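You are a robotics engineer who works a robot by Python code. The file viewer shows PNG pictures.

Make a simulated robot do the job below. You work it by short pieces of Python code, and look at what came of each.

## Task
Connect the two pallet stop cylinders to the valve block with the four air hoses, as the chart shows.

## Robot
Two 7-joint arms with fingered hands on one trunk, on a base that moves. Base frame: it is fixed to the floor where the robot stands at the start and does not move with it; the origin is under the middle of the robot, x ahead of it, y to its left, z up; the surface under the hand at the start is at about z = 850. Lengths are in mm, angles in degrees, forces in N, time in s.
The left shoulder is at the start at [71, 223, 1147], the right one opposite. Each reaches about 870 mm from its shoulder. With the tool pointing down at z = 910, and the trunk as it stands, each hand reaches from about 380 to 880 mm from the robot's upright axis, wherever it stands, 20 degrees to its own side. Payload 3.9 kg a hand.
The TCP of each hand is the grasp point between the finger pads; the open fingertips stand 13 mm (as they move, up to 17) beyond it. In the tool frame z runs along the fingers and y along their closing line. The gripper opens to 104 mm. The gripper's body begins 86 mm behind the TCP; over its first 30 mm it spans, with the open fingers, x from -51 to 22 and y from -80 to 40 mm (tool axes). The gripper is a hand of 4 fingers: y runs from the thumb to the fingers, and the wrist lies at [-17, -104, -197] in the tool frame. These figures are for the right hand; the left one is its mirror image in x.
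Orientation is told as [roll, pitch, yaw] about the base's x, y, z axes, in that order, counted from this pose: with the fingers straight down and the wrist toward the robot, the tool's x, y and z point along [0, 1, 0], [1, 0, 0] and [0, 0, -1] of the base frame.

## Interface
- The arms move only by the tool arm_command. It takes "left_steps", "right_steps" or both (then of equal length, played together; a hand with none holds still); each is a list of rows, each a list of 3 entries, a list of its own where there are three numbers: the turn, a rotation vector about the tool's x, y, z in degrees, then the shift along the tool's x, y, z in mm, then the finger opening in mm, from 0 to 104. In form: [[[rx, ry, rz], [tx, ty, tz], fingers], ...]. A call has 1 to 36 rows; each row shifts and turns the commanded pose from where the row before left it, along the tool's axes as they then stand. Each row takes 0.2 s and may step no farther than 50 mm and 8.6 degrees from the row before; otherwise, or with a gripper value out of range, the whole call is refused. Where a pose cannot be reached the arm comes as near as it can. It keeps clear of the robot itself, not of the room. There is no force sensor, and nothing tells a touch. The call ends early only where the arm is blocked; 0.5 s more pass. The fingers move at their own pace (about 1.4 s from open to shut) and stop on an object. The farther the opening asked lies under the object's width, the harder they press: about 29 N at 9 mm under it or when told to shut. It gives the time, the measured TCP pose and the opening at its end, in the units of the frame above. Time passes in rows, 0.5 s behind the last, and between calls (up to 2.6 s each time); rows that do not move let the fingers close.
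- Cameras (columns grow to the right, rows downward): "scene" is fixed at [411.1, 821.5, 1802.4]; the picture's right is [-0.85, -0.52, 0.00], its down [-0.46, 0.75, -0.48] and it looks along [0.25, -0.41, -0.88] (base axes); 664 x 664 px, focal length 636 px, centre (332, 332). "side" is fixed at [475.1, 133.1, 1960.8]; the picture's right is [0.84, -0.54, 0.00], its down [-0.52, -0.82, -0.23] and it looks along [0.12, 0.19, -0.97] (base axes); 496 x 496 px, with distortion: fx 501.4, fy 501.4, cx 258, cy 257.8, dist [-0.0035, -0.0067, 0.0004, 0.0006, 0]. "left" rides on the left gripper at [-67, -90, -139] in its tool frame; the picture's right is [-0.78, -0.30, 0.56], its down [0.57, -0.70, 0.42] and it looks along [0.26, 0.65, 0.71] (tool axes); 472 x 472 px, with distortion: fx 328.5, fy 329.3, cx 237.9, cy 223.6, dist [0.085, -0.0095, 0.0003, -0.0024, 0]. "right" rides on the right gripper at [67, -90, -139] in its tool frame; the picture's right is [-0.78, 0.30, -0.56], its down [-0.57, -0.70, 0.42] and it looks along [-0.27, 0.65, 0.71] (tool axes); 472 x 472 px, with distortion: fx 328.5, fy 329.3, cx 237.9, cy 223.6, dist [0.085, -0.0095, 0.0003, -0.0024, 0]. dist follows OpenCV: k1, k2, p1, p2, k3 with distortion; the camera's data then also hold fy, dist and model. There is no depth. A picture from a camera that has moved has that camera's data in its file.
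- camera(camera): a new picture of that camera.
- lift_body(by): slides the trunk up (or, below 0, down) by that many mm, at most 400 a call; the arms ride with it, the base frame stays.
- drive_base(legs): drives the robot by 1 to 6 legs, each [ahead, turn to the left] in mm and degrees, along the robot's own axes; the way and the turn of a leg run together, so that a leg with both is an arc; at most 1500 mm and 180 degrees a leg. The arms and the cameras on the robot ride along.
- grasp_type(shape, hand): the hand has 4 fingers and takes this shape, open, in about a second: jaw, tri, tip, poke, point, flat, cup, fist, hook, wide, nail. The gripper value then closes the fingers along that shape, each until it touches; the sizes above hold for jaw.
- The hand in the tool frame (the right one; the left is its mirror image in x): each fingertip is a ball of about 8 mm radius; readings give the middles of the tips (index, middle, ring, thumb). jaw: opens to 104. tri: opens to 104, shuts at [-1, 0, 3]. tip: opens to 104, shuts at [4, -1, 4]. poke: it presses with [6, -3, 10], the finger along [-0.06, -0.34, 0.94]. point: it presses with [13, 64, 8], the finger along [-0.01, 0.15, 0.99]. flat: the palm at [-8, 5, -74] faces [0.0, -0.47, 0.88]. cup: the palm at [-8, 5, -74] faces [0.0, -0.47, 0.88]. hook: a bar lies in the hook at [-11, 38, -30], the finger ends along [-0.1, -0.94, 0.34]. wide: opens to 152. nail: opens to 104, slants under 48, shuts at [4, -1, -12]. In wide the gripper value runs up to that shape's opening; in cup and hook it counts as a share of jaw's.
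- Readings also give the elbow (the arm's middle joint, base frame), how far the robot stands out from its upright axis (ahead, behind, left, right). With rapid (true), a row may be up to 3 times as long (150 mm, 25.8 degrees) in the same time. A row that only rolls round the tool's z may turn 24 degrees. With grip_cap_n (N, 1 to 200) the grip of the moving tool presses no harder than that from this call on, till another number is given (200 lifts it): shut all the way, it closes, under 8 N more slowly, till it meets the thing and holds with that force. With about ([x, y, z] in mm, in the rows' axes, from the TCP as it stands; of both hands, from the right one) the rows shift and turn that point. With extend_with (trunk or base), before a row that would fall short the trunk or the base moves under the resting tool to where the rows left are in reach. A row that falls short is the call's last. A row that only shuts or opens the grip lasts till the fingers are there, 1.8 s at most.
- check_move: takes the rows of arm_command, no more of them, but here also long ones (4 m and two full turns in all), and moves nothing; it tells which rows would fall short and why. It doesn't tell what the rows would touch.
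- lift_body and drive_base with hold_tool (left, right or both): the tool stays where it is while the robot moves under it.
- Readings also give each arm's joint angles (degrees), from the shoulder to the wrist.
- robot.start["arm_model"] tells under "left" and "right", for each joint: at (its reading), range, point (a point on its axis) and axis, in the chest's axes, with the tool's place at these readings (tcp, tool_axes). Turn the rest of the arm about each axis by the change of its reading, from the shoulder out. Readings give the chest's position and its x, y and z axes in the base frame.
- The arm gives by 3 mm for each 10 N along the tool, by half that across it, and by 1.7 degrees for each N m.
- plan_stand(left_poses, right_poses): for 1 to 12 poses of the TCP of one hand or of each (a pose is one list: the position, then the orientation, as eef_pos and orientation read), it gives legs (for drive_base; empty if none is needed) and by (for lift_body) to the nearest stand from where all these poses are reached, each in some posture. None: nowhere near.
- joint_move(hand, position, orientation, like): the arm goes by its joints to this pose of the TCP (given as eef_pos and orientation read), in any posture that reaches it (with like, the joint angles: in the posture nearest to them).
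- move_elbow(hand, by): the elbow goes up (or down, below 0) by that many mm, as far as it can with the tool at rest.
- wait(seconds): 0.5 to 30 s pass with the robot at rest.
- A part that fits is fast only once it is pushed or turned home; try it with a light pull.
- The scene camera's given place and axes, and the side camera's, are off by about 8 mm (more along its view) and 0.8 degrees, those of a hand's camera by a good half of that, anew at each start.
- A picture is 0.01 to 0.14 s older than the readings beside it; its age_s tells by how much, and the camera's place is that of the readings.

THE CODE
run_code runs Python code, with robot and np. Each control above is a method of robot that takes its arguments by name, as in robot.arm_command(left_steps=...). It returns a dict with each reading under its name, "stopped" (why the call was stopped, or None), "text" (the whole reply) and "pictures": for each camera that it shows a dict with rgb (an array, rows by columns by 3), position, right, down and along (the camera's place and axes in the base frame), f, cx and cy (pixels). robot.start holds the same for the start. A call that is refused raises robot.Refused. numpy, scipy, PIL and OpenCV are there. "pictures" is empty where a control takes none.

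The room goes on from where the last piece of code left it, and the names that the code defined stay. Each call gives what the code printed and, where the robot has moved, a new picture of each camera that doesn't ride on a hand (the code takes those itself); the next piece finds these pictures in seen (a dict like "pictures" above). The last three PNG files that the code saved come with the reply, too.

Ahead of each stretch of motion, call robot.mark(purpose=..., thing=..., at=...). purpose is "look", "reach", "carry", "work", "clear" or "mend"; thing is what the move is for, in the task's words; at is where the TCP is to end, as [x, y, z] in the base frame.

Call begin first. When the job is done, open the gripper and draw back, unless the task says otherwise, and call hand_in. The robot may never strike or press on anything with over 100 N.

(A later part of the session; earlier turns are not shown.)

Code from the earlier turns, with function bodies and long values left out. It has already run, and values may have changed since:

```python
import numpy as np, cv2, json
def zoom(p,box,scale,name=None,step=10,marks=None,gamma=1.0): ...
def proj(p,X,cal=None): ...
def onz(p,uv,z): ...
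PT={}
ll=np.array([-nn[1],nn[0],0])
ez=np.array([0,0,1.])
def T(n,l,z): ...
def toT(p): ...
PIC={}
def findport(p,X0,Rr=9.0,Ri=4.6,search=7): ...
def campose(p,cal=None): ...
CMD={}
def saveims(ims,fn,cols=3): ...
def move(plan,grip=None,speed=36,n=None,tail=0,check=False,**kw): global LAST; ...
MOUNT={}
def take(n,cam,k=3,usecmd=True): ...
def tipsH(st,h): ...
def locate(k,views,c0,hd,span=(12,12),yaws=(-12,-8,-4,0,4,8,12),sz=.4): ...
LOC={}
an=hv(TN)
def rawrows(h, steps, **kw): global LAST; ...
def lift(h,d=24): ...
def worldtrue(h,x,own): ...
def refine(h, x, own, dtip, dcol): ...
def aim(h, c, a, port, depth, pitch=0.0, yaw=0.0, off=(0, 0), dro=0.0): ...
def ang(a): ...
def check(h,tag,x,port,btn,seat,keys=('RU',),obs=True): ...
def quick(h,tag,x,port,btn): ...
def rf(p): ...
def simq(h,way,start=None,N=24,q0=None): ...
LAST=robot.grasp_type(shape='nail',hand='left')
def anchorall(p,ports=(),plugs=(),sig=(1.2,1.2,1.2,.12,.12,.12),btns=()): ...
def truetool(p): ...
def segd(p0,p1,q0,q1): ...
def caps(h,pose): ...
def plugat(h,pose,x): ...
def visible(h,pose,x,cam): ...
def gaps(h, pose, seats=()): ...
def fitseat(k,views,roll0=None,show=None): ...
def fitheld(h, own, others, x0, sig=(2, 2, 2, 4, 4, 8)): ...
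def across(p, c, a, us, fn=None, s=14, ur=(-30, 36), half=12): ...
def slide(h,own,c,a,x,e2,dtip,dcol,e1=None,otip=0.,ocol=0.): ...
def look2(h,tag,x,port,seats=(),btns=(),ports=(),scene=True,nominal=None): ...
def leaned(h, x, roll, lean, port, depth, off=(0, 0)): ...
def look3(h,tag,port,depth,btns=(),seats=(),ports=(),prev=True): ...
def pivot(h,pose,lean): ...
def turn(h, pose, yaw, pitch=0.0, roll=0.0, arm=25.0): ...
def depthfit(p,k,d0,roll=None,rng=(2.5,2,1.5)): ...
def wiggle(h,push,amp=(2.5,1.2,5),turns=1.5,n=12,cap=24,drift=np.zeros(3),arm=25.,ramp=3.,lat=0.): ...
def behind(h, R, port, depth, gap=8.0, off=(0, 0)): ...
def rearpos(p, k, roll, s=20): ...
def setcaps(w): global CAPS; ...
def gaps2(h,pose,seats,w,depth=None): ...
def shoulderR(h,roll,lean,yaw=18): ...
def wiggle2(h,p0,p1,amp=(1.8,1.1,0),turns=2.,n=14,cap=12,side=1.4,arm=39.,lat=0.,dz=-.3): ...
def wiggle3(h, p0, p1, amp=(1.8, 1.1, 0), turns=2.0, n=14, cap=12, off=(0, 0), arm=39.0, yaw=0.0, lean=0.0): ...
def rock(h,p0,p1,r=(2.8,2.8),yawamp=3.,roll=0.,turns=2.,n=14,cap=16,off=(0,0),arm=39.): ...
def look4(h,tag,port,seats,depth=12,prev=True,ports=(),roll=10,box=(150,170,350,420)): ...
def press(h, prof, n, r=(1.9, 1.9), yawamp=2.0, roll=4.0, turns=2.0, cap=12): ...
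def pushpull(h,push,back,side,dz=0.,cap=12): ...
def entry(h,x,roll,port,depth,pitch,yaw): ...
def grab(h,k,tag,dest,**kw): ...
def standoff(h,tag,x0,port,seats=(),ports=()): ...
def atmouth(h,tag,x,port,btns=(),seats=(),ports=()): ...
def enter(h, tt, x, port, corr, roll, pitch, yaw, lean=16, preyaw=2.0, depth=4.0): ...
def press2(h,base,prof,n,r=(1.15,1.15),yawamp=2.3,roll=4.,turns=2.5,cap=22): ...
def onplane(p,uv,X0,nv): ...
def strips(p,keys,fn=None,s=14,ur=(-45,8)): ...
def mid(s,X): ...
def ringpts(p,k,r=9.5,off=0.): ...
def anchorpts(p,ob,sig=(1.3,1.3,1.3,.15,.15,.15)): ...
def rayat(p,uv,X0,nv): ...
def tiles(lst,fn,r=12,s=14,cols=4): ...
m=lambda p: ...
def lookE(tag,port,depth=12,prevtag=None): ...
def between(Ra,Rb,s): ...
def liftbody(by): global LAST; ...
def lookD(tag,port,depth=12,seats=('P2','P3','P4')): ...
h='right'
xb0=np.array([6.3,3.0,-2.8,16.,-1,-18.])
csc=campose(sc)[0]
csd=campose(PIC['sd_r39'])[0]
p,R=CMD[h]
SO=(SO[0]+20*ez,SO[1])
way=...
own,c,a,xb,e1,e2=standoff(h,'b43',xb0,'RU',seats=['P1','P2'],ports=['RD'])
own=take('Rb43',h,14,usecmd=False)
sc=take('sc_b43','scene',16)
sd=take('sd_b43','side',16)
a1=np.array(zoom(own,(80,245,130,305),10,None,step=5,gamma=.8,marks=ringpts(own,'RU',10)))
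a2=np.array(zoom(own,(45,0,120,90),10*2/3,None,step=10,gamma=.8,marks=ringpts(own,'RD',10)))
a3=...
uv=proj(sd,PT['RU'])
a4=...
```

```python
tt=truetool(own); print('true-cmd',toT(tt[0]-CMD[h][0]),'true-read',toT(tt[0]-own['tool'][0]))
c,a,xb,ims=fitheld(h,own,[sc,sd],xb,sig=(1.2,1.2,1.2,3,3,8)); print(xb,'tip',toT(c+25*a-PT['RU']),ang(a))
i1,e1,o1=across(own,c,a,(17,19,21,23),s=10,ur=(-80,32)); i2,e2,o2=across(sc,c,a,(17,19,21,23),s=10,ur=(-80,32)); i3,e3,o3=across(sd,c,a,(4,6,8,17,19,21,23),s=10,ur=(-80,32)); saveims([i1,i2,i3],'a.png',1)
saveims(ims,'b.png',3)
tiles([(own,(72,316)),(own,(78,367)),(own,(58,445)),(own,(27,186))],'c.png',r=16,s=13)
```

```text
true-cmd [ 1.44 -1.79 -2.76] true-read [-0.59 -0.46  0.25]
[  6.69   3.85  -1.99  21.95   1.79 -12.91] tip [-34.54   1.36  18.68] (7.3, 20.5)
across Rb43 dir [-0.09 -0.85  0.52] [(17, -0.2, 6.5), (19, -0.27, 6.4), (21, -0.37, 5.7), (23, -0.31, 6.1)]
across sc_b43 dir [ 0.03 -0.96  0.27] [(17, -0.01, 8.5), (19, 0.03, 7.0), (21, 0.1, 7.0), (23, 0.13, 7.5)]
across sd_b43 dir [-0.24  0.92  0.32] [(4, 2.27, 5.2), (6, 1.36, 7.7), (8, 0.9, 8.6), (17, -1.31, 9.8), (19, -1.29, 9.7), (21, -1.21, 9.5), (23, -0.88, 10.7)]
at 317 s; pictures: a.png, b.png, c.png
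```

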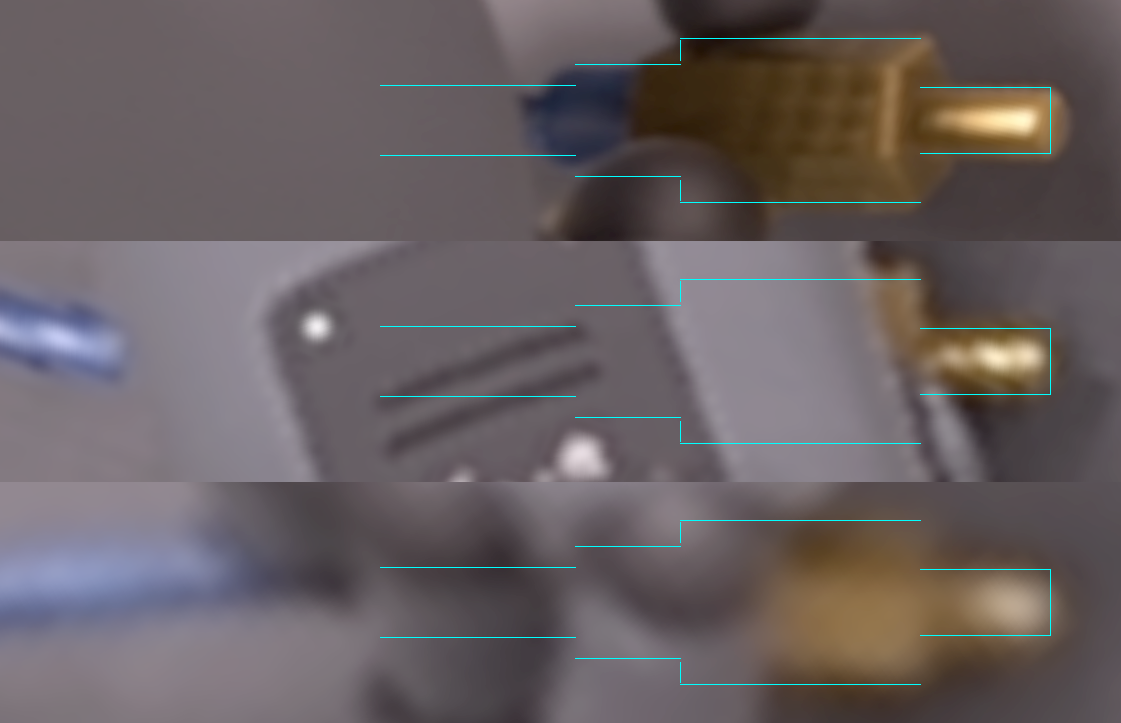

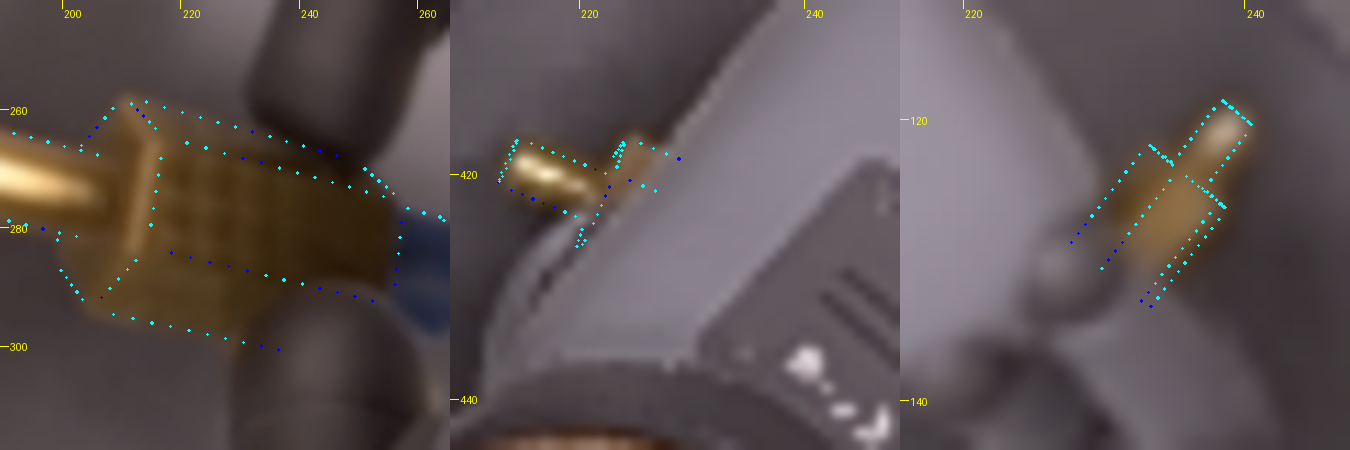

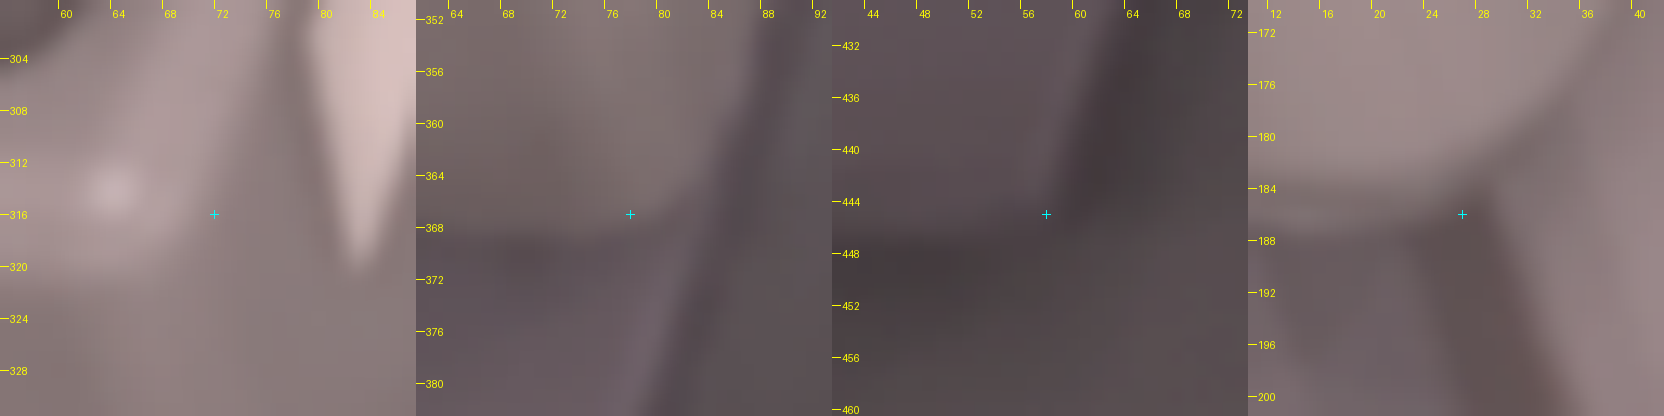

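```python
c2,a2,xb2=slide(h,own,c,a,xb,e3,-1.1,1.5,e1=e1,otip=-.25,ocol=.2); print(xb2,toT(c2+25*a2-PT['RU']),ang(a2))
p4=own
FR={'loTop':onplane(p4,(64.5,320.5),T(853,554,912),ll),'loBot':onplane(p4,(77,368),T(853,554,861),ll),'plate':onplane(p4,(57.5,446),T(853,580,856),ez),'hiBot':onplane(p4,(20,183),T(853,554,978),ll)}
print({k:toT(v).round(1).tolist() for k,v in FR.items()})
E=aim(h,c2,a2,'RU',-3.5,6,1); W=aim(h,c2,a2,'RU',-15,10,2,off=(0,4))
print(gaps2(h,E,[],9),np.array(visible(h,E,xb2,csd))); simq(h,[W,E],N=6)
robot.mark(purpose='carry',thing='blue hose plug to REAR STOP UP',at=list(E[0]))
move({h:[W,E]},n=7)
own=take('Rb44',h,12,usecmd=False); own['dev']=p4['dev'].copy(); tt=truetool(own); c,a=plugat(h,tt,xb2); print('carried anchor',toT(c+25*a-PT['RU']),ang(a),tipsH(LAST,h).round(1).tolist())
sc=take('sc_b44','scene',10); sd=take('sd_b44','side',16)
zoom(own,(0,0,472,472),2,'a.png',step=50,gamma=.7,marks=[proj(own,X) for X in FR.values()])
saveims([across(own,c,a,(),s=10,ur=(-70,32))[0],across(sd,c,a,(15,17,19,21),s=10,ur=(-70,32))[0]],'b.png',1)
tiles([(p,proj(p,FR[k])) for p in (p4,own) for k in FR],'c.png',r=16,s=12)
```

```text
[  6.97   4.15  -1.59  20.23  -3.65 -12.91] [-33.53   0.61  17.02] (4.6, 15.4)
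{'loTop': [853.5, 554.0, 913.6], 'loBot': [854.0, 554.0, 861.4], 'plate': [852.2, 581.1, 856.0], 'hiBot': [853.5, 554.0, 978.5]}
{'Rlo': (13.8, 7), 'chart': 58.8} [10.2  4.7 -1.7 -8.8 -5.9]
  0.50 [  36.    6.   -6.   45.  -25. -101.  146.] 0.0 elbow [ 450.  515. 1111.] tcp [799. 517. 873.]
  1.00 [ 47.   6.  -5.  27. -21. -97. 145.] 0.0 elbow [ 483.  538. 1151.] tcp [812. 518. 871.]
right pinch [816.81 519.84 883.48] err [2.66 0.98 0.48] [-0.08  0.17 -0.  ] w 10.1 tips [8.4, 10.0, -11.6] [-1.0, -15.5, -14.3] q [ 48.   7.  -8.  25. -17. -97. 146.]
t 318.6 stopped None
carried anchor [-2.78  3.44  3.17] (1.2, 6.3) [[4.4, -11.0, -0.4], [-5.0, 14.5, 2.3]]
across Rb44 dir [-0.04 -0.85  0.53] []
across sd_b44 dir [-0.06  0.92  0.38] [(15, -2.41, 8.9), (17, -1.86, 10.1), (19, -2.1, 9.7), (21, -2.07, 9.5)]
at 319 s; pictures: scene, side, a.png, b.png, c.png
```

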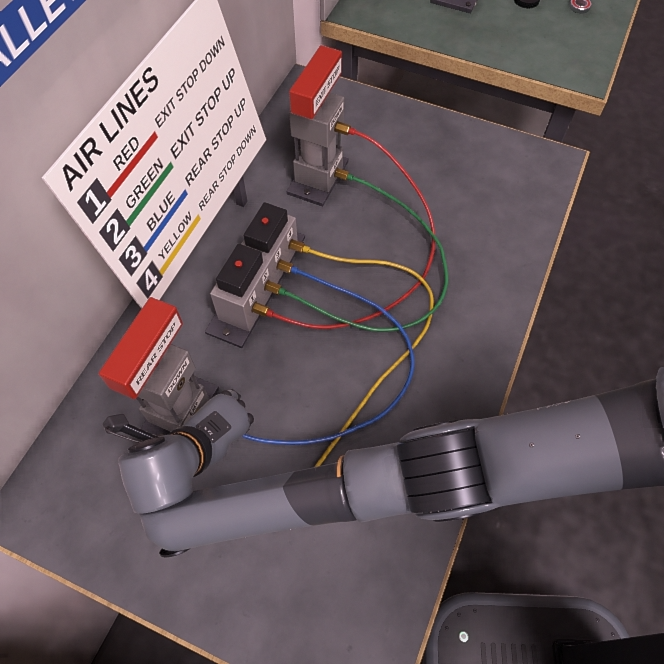

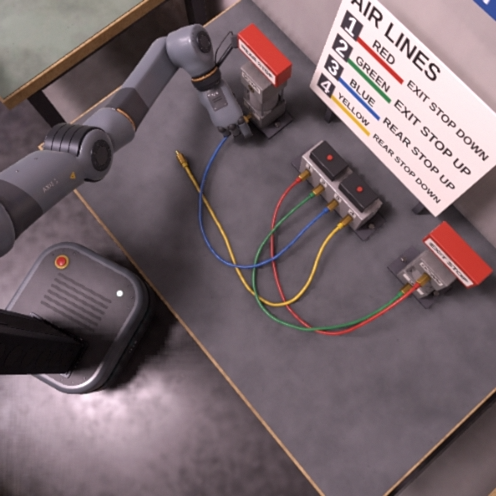

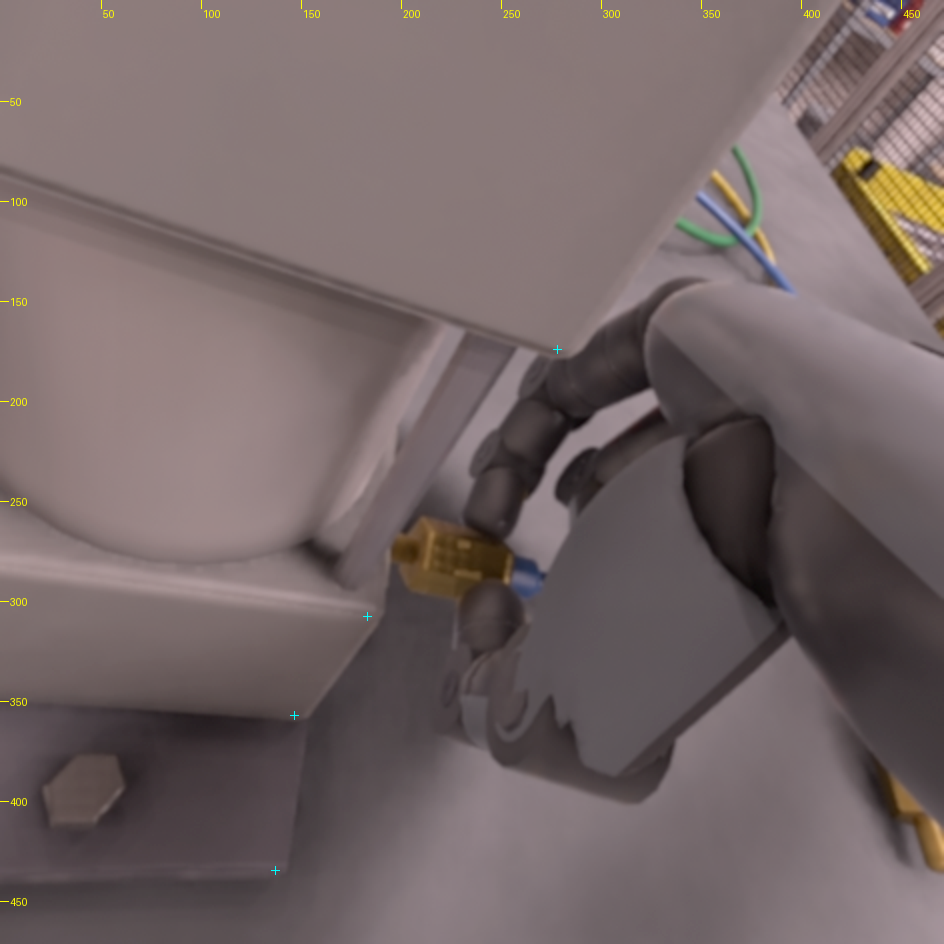

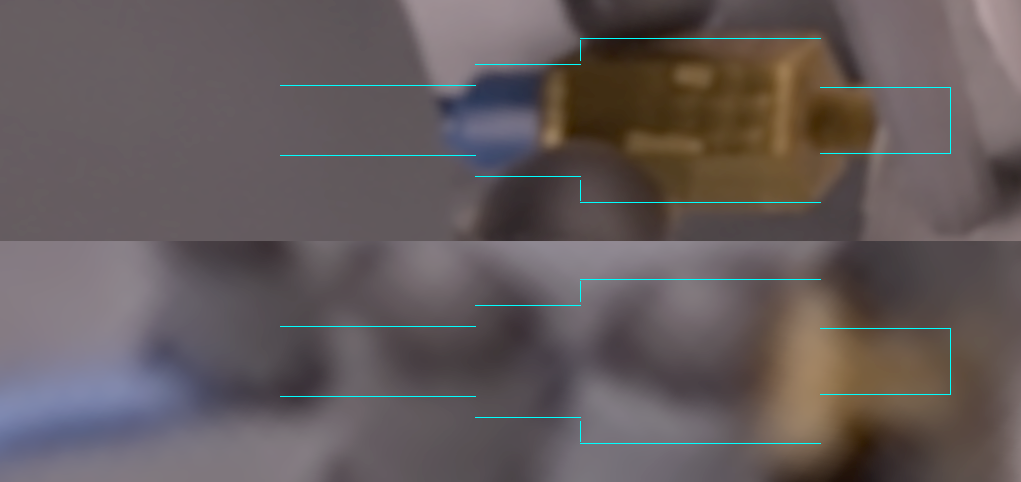

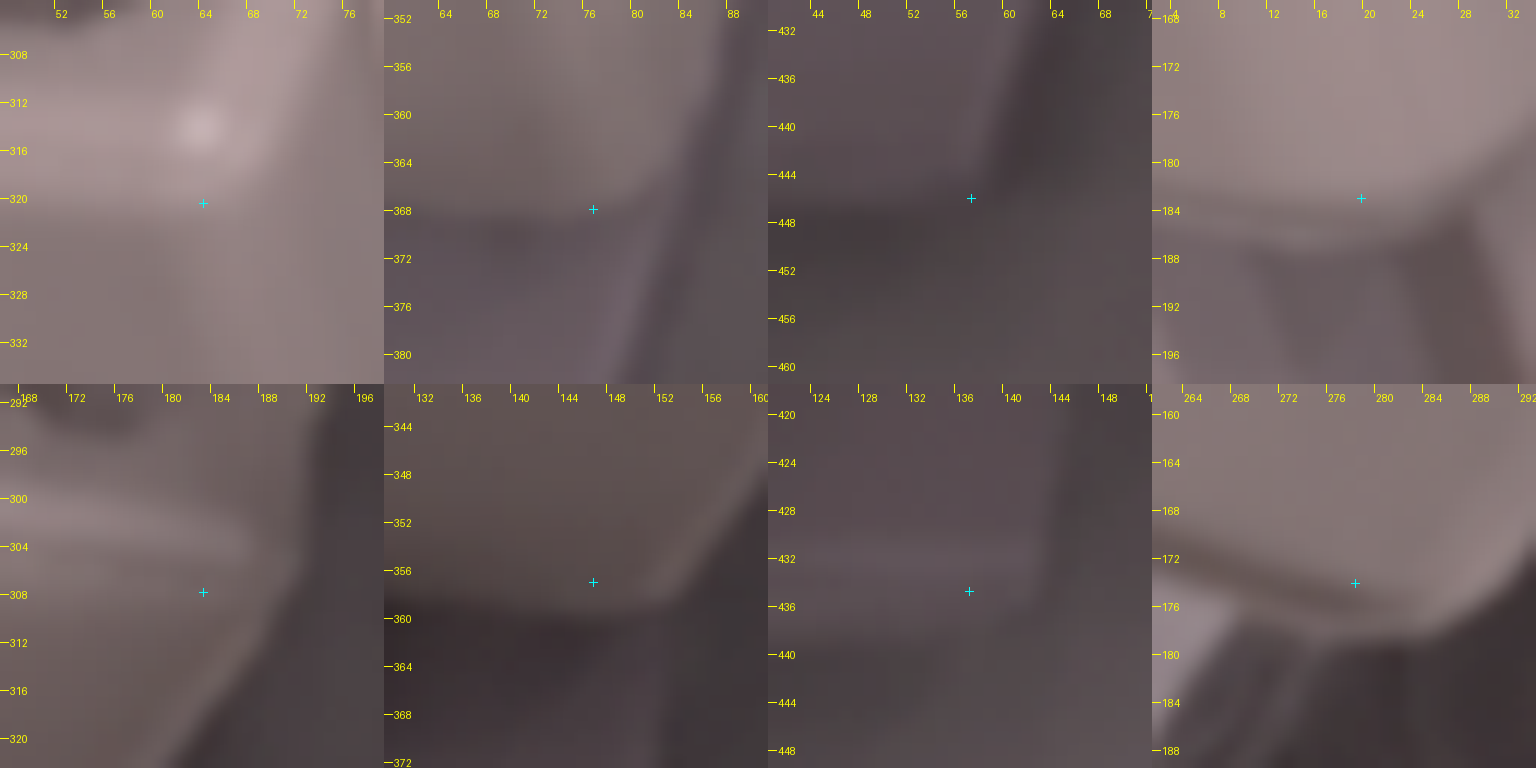

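```python
tt2=(tt[0]-1.45*ll-.9*ez,tt[1]); CMD[h]=tt2; c,a=plugat(h,tt2,xb2)
E=aim(h,c,a,'RU',-1.5,5.5,1); move({h:[E]},n=3)
p5=own
own=take('Rb45',h,12,usecmd=False); own['dev']=p4['dev'].copy(); tt=truetool(own); c,a=plugat(h,tt,xb2); print('carried anchor',toT(c+25*a-PT['RU']),ang(a),tipsH(LAST,h).round(1).tolist())
sd=take('sd_b45','side',16); cc=PT['RU']-1.5*an-25*a
saveims([across(own,c,a,(),s=10,ur=(-70,32))[0],across(sd,cc,a,(15,17,19,21),s=10,ur=(-70,32))[0]],'b.png',1)
tiles([(p,proj(p,FR[k])) for p in (p5,own) for k in FR],'c.png',r=16,s=12)
```

```text
right pinch [818.41 515.66 878.76] err [ 1.38 -1.25 -1.58] [ 0.33 -0.06  0.35] w 10.1 tips [8.4, 10.0, -11.6] [-1.0, -15.5, -14.3] q [ 50.   7.  -8.  22. -16. -95. 146.]
t 319.6 stopped None
carried anchor [-1.27  0.06 -1.36] (1.2, 5.6) [[4.4, -11.0, -0.4], [-5.0, 14.5, 2.3]]
across Rb45 dir [-0.03 -0.85  0.53] []
across sd_b45 dir [-0.06  0.93  0.37] [(15, -3.25, 7.4), (17, -1.93, 9.9), (19, -1.41, 9.9), (21, -1.02, 9.3)]
at 320 s; pictures: scene, side, b.png, c.png
```

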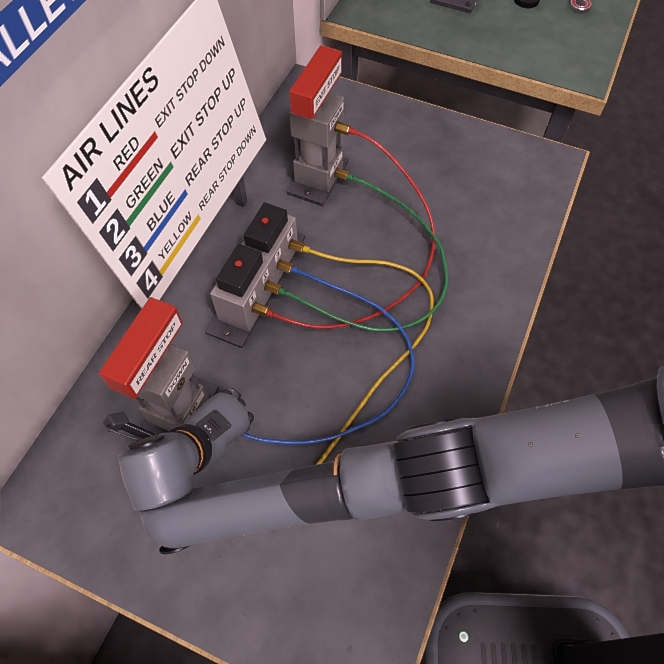

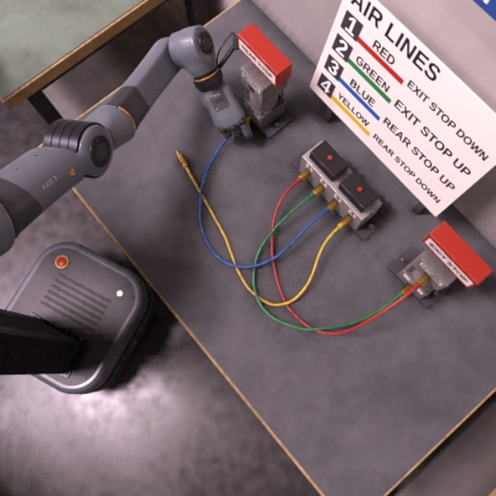

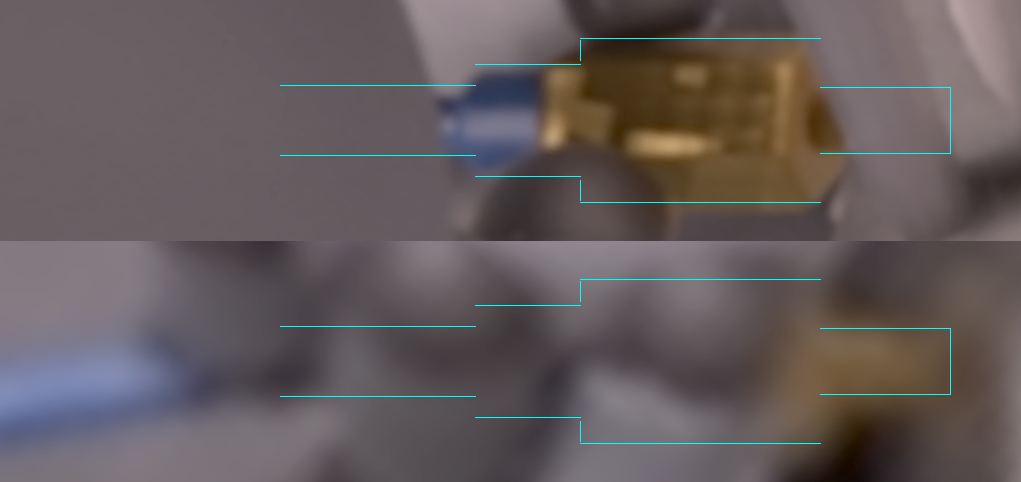

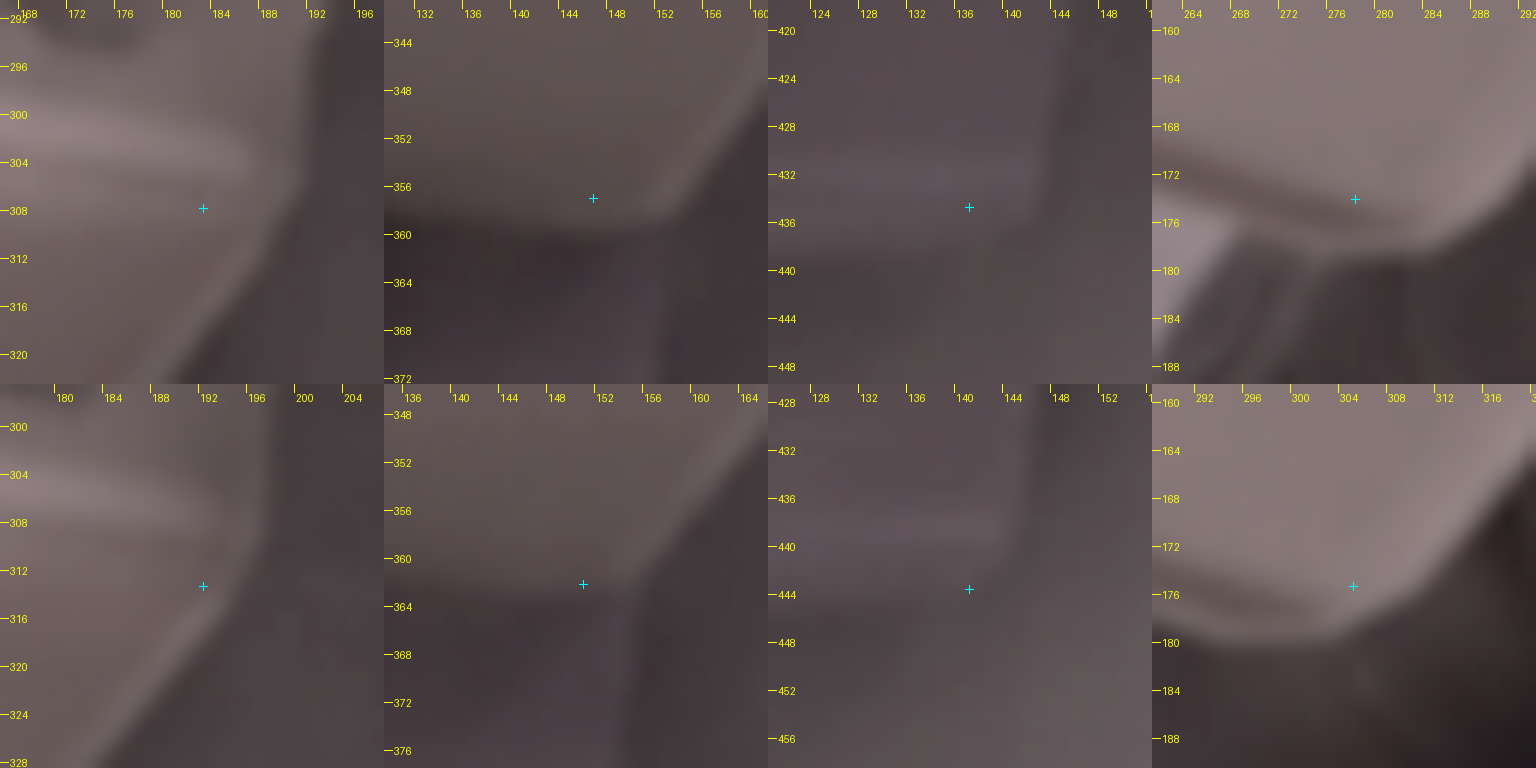

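```python
for lean in (15,18): print(lean,gaps2(h,leaned(h,xb2,-7,lean,'RU',12),[],8))
robot.mark(purpose='work',thing='blue hose plug into REAR STOP UP',at=list(leaned(h,xb2,-7,17,'RU',4)[0]))
enter(h,tt,xb2,'RU',(-.3,-.4),-7,4,.7,lean=17,preyaw=0.)
def lookR(tag,port,depth,F,ref,box=(100,130,340,460),us=()):
    own=take('R'+tag,h,10,usecmd=False); own['dev']=ref['dev'].copy(); sd=take('sd_'+tag,'side',14); print('tips',tipsH(LAST,h).round(1).tolist(),'true-cmd',toT(truetool(own)[0]-CMD[h][0]))
    zoom(own,box,3,'a.png',step=20,gamma=.7,marks=[proj(own,X) for X in F.values()])
    cc=PT[port]+(depth-25)*an
    saveims([across(own,cc,an,(),s=10,ur=(-70,32))[0],across(sd,cc,an,us,s=10,ur=(-70,32))[0]],'b.png',1)
    tiles([(own,proj(own,F[k])) for k in F],'c.png',r=16,s=12); return own,sd
own,sd=lookR('b46','RU',2.5,FR,p4,us=(5,8,15,17,19))
```

```text
15 {'Rlo': (1.7, 6), 'Rrods': (9.4, 7), 'chart': 67.7}
18 {'Rlo': (2.0, 6), 'Rrods': (10.9, 7), 'chart': 76.6}
right pinch [822.54 517.92 884.94] err [-0.32  0.39  1.5 ] [-0.03  0.57  0.1 ] w 8.6 tips [8.4, 10.0, -11.6] [-1.1, -14.9, -13.3] q [ 39.  13. -22.  42.  -8. -98. 156.]
t 321.1 stopped None
tips [[4.4, -11.0, -0.4], [-5.1, 13.9, 1.3]] true-cmd [-1.3   1.3   0.78]
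across Rb46 dir [ 0.   -0.88  0.48] []
across sd_b46 dir [-0.    0.92  0.39] [(5, 0.57, 8.5), (8, 0.58, 8.0), (15, 0.74, 6.5), (17, 0.3, 7.6), (19, 0.18, 7.6)]
at 321 s; pictures: scene, side, a.png, b.png, c.png
```

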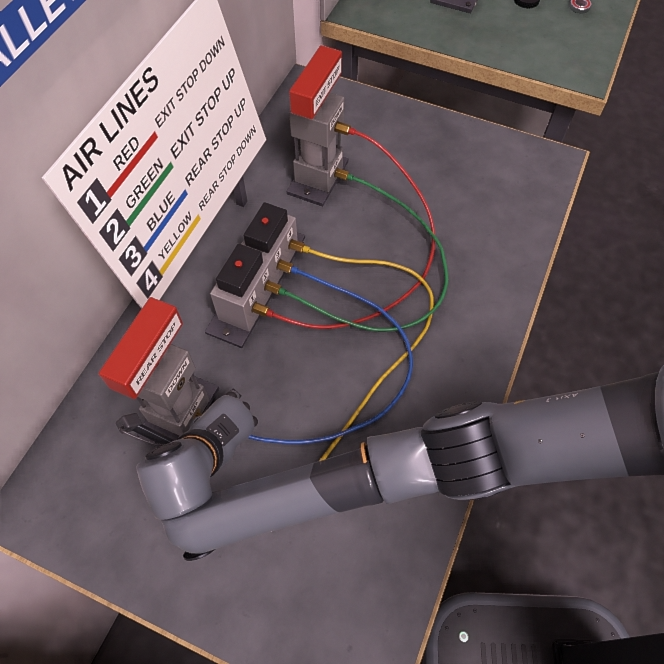

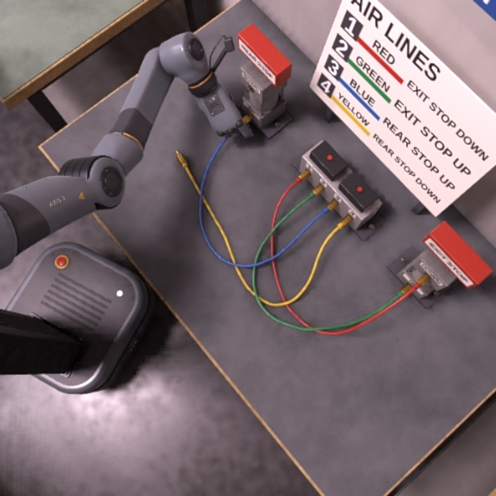

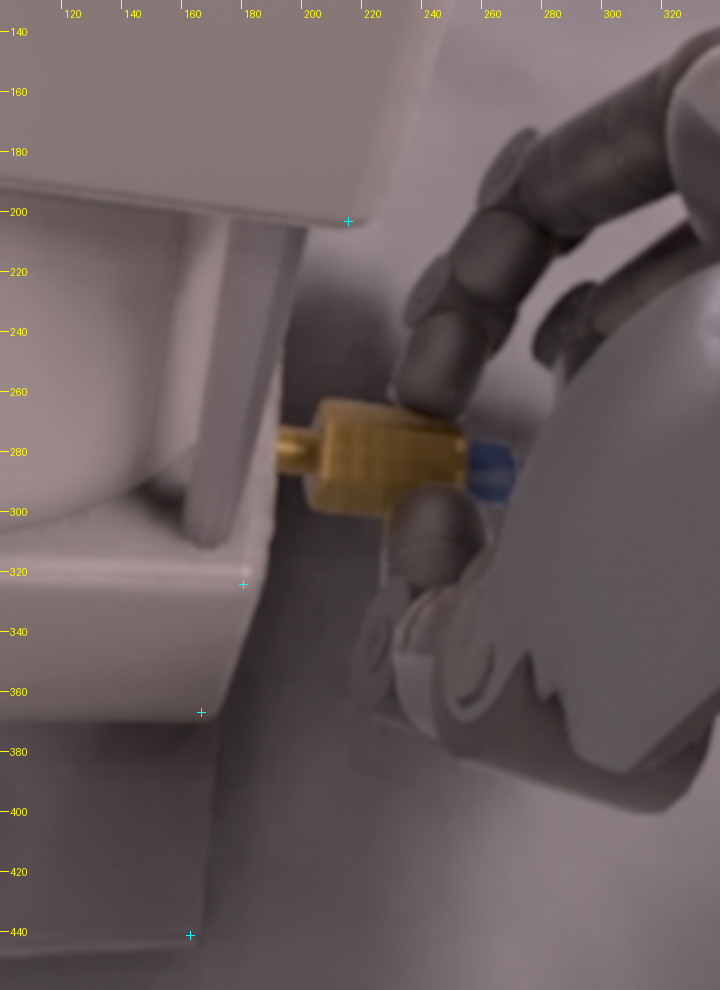

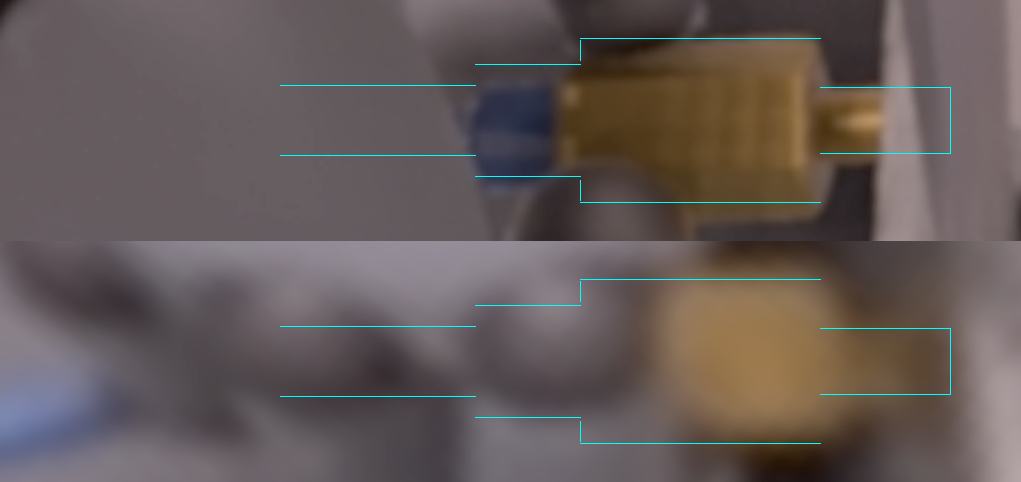

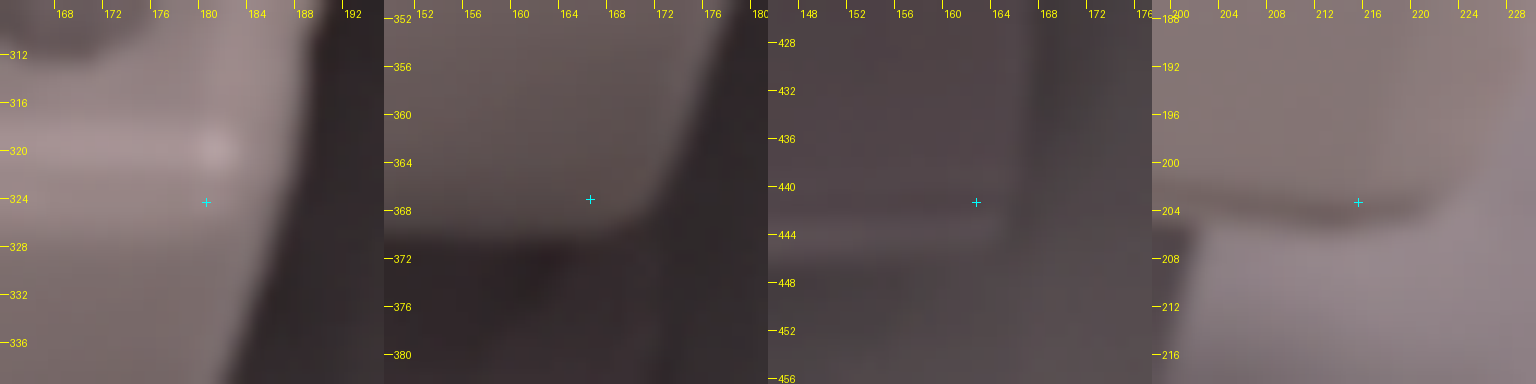

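```python
robot.mark(purpose='work',thing='blue hose plug into REAR STOP UP',at=list(CMD[h][0]+14*an))
press2(h,CMD[h],[(.15,2,-.3,.8),(.45,7,-.1,1.5),(.92,13,0,2.),(1,13,0,2.)],22,r=(1.3,1.3),turns=3.7,cap=24)
own,sd=lookR('b47','RU',12,FR,p4)
```

```text
right pinch [832.18 517.59 884.14] err [-3.59 -0.06 -1.3 ] [-0.34  0.12 -0.01] w 6.4 tips [8.4, 10.0, -11.6] [-1.7, -14.5, -13.0] q [ 42.  12. -21.  37.  -8. -96. 156.]
t 326.2 stopped None
tips [[4.4, -11.0, -0.4], [-5.7, 13.5, 1.0]] true-cmd [-4.68  0.3  -1.65]
across Rb47 dir [ 0.   -0.88  0.48] []
across sd_b47 dir [-0.    0.92  0.39] []
at 326 s; pictures: scene, side, a.png, b.png, c.png
```

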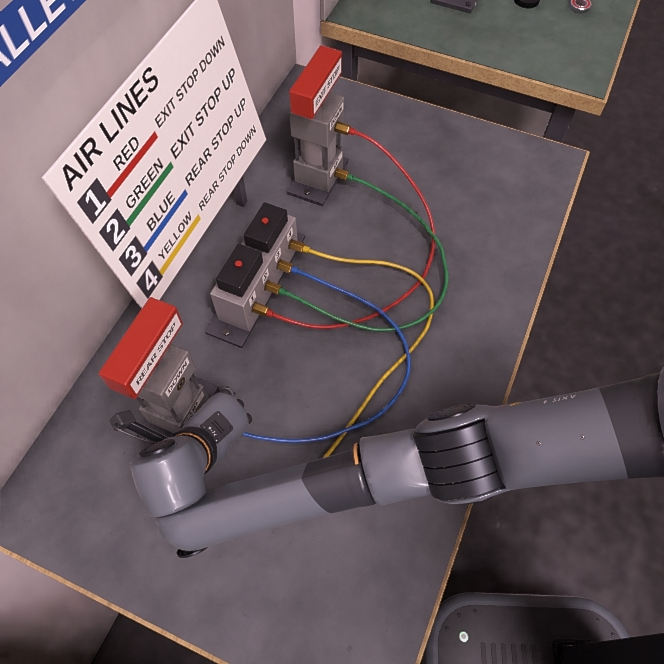

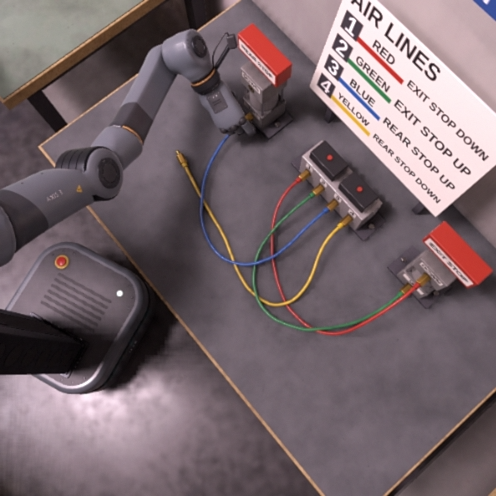

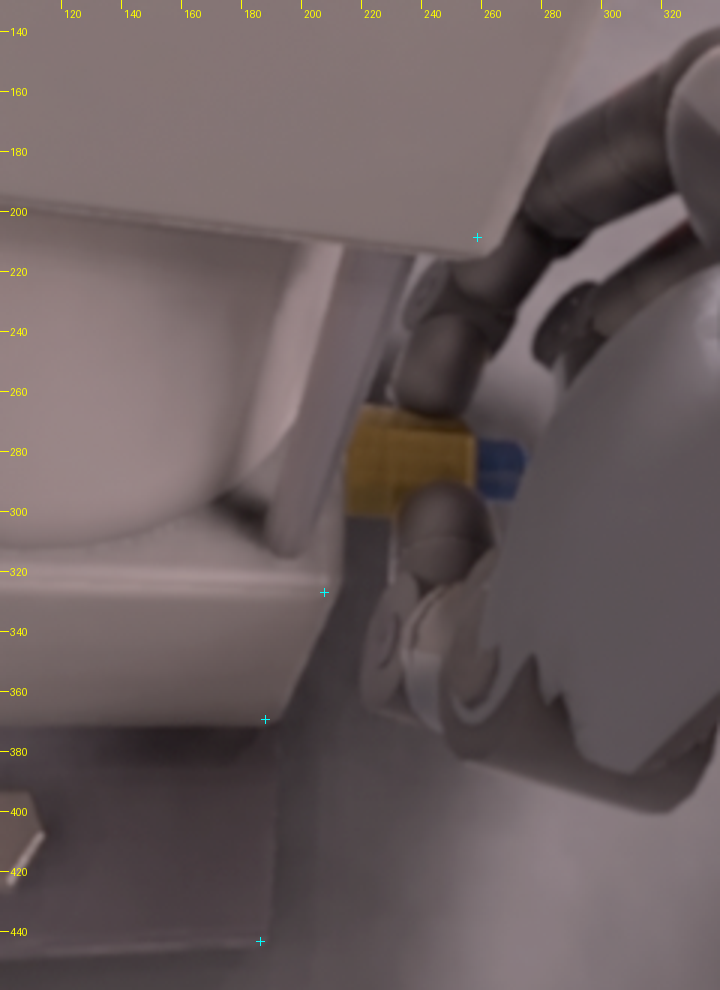

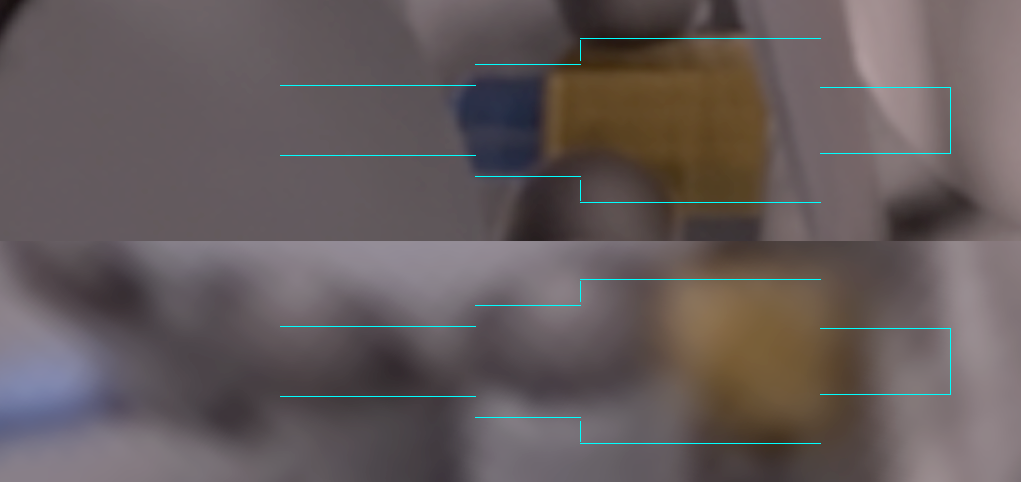

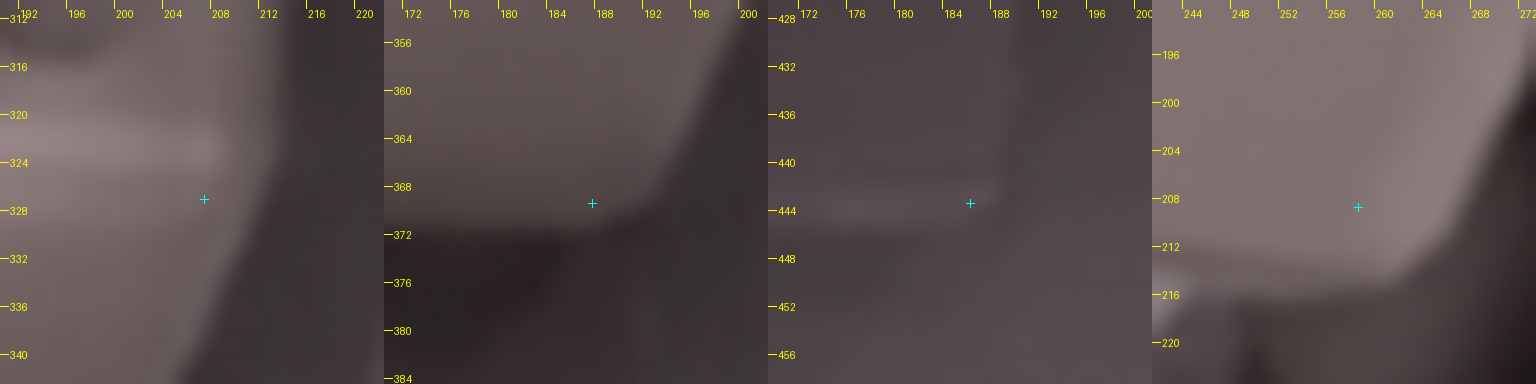

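```python
press2(h,CMD[h],[(.3,1.5,0,.2),(.8,3.5,.1,.5),(1,3.5,.1,.5)],9,r=(1.1,1.1),yawamp=2.,roll=3.,turns=1.5,cap=25)
own,sd=lookR('b48','RU',12,FR,p4)
```

```text
right pinch [833.88 518.44 883.05] err [-5.44  0.81 -2.9 ] [ 0.24  0.41 -0.2 ] w 6.2 tips [8.4, 10.0, -11.6] [-1.7, -14.5, -13.0] q [ 43.  12. -20.  35.  -8. -95. 156.]
t 328.4 stopped None
tips [[4.4, -11.0, -0.4], [-5.7, 13.5, 1.0]] true-cmd [-5.92  0.83 -1.48]
across Rb48 dir [ 0.   -0.88  0.47] []
across sd_b48 dir [-0.    0.92  0.39] []
at 328 s; pictures: scene, side, a.png, b.png, c.png
```

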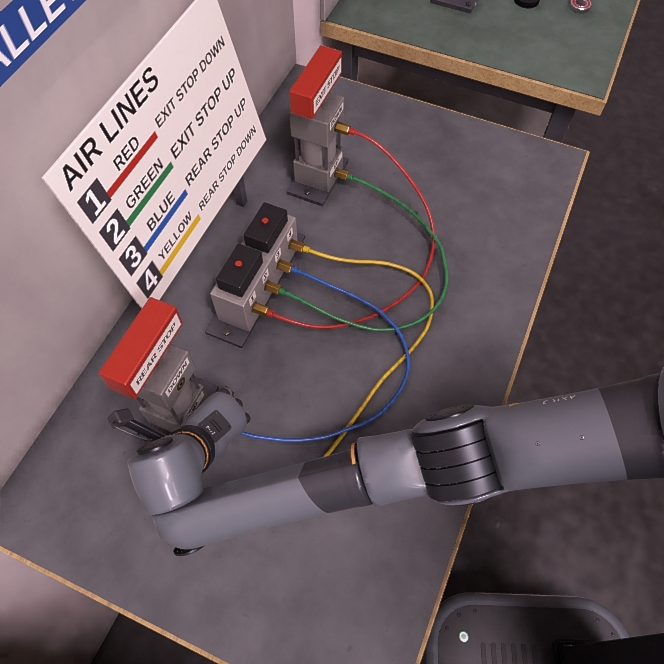

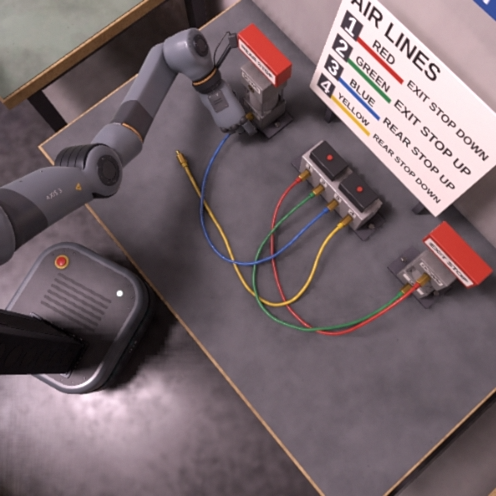

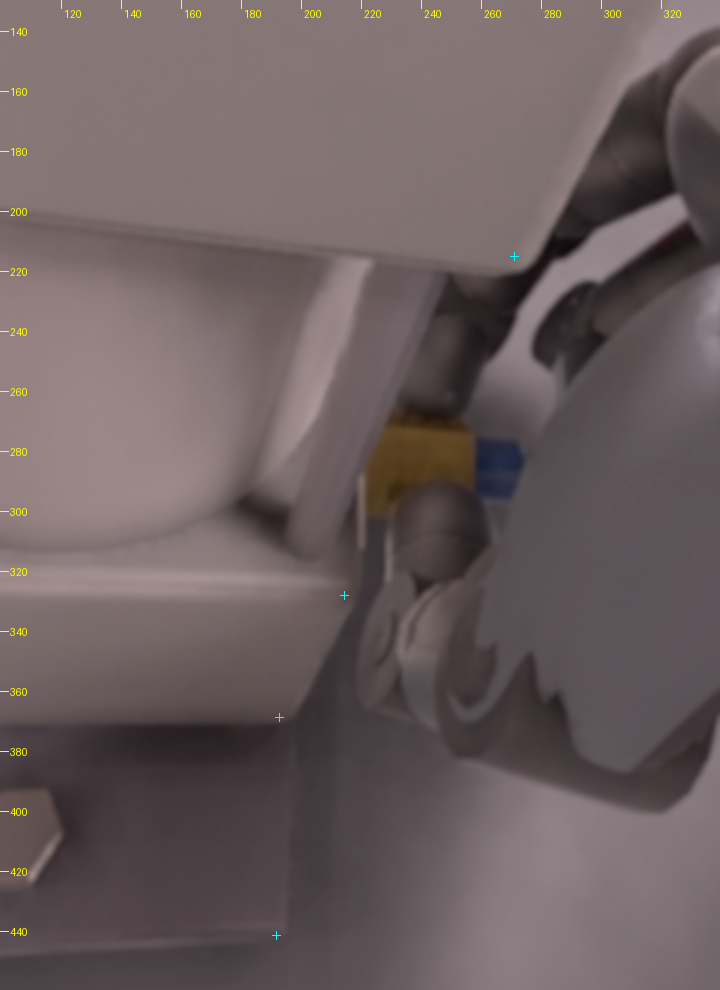

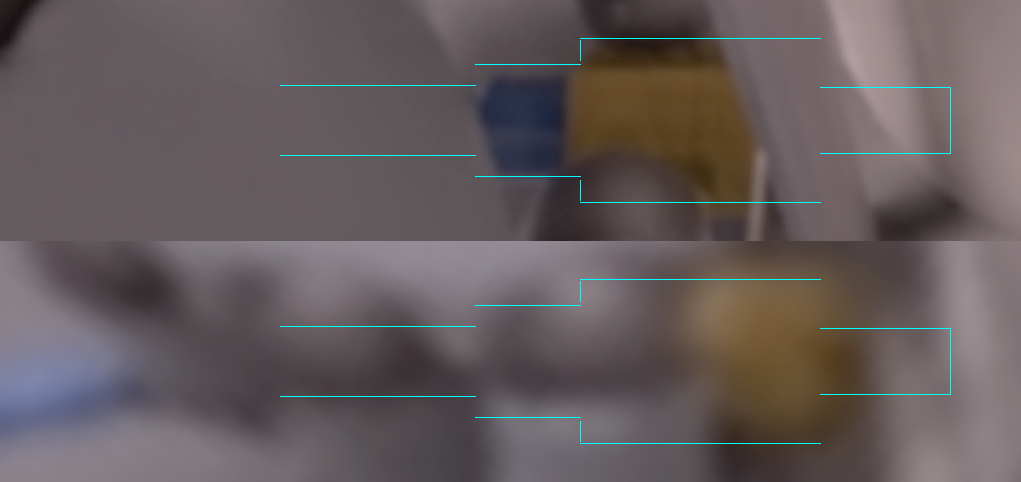

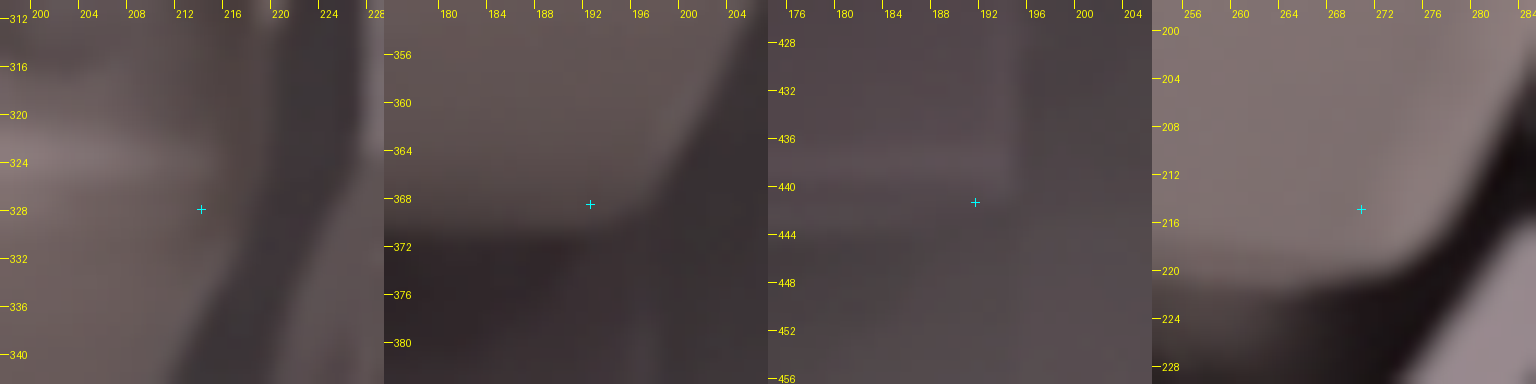

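```python
robot.mark(purpose='work',thing='blue hose plug in REAR STOP UP',at=list(CMD[h][0]-9*an))
p,R=CMD[h]; p1=p+1.*an; p2=p-9*an+.3*ll-1.6*ez
rawrows(h,[((p1,R),0),((p1+1e-3*an,R),0),((p1*.65+p2*.35,R),0),((p1*.25+p2*.75,R),0),((p2,R),0)],grip_cap_n=20)
own,sd=lookR('b49','RU',12,FR,p4)
sc=take('sc_b49','scene',8)
c0=onz(sd,(181,158),858); print(toT(c0)); ims=locate('yelL',[sd],c0,LOC['yelL'][3],span=(8,8),yaws=(-15,-10,-5,0,5,10),sz=.1); saveims(ims,'c.png',1)
```

```text
right pinch [830.91 518.47 884.14] err [ 0.63  0.54 -0.2 ] [0.1  0.23 0.2 ] w 6.0 tips [8.8, 9.3, -11.2] [-0.4, -14.4, -13.2] q [ 41.  12. -20.  38.  -9. -96. 155.]
t 329.7 stopped None
tips [[4.8, -10.3, -0.8], [-4.4, 13.4, 1.2]] true-cmd [ 0.63  1.25 -0.22]
across Rb49 dir [ 0.   -0.88  0.48] []
across sd_b49 dir [-0.    0.92  0.39] []
[662.49 551.68 858.  ]
yelL [660.77 547.67 858.2 ] [78.18  0.03 -0.09] [0.21 0.3  0.1  0.88 0.3  0.96]
at 330 s; pictures: scene, side, a.png, b.png, c.png
```

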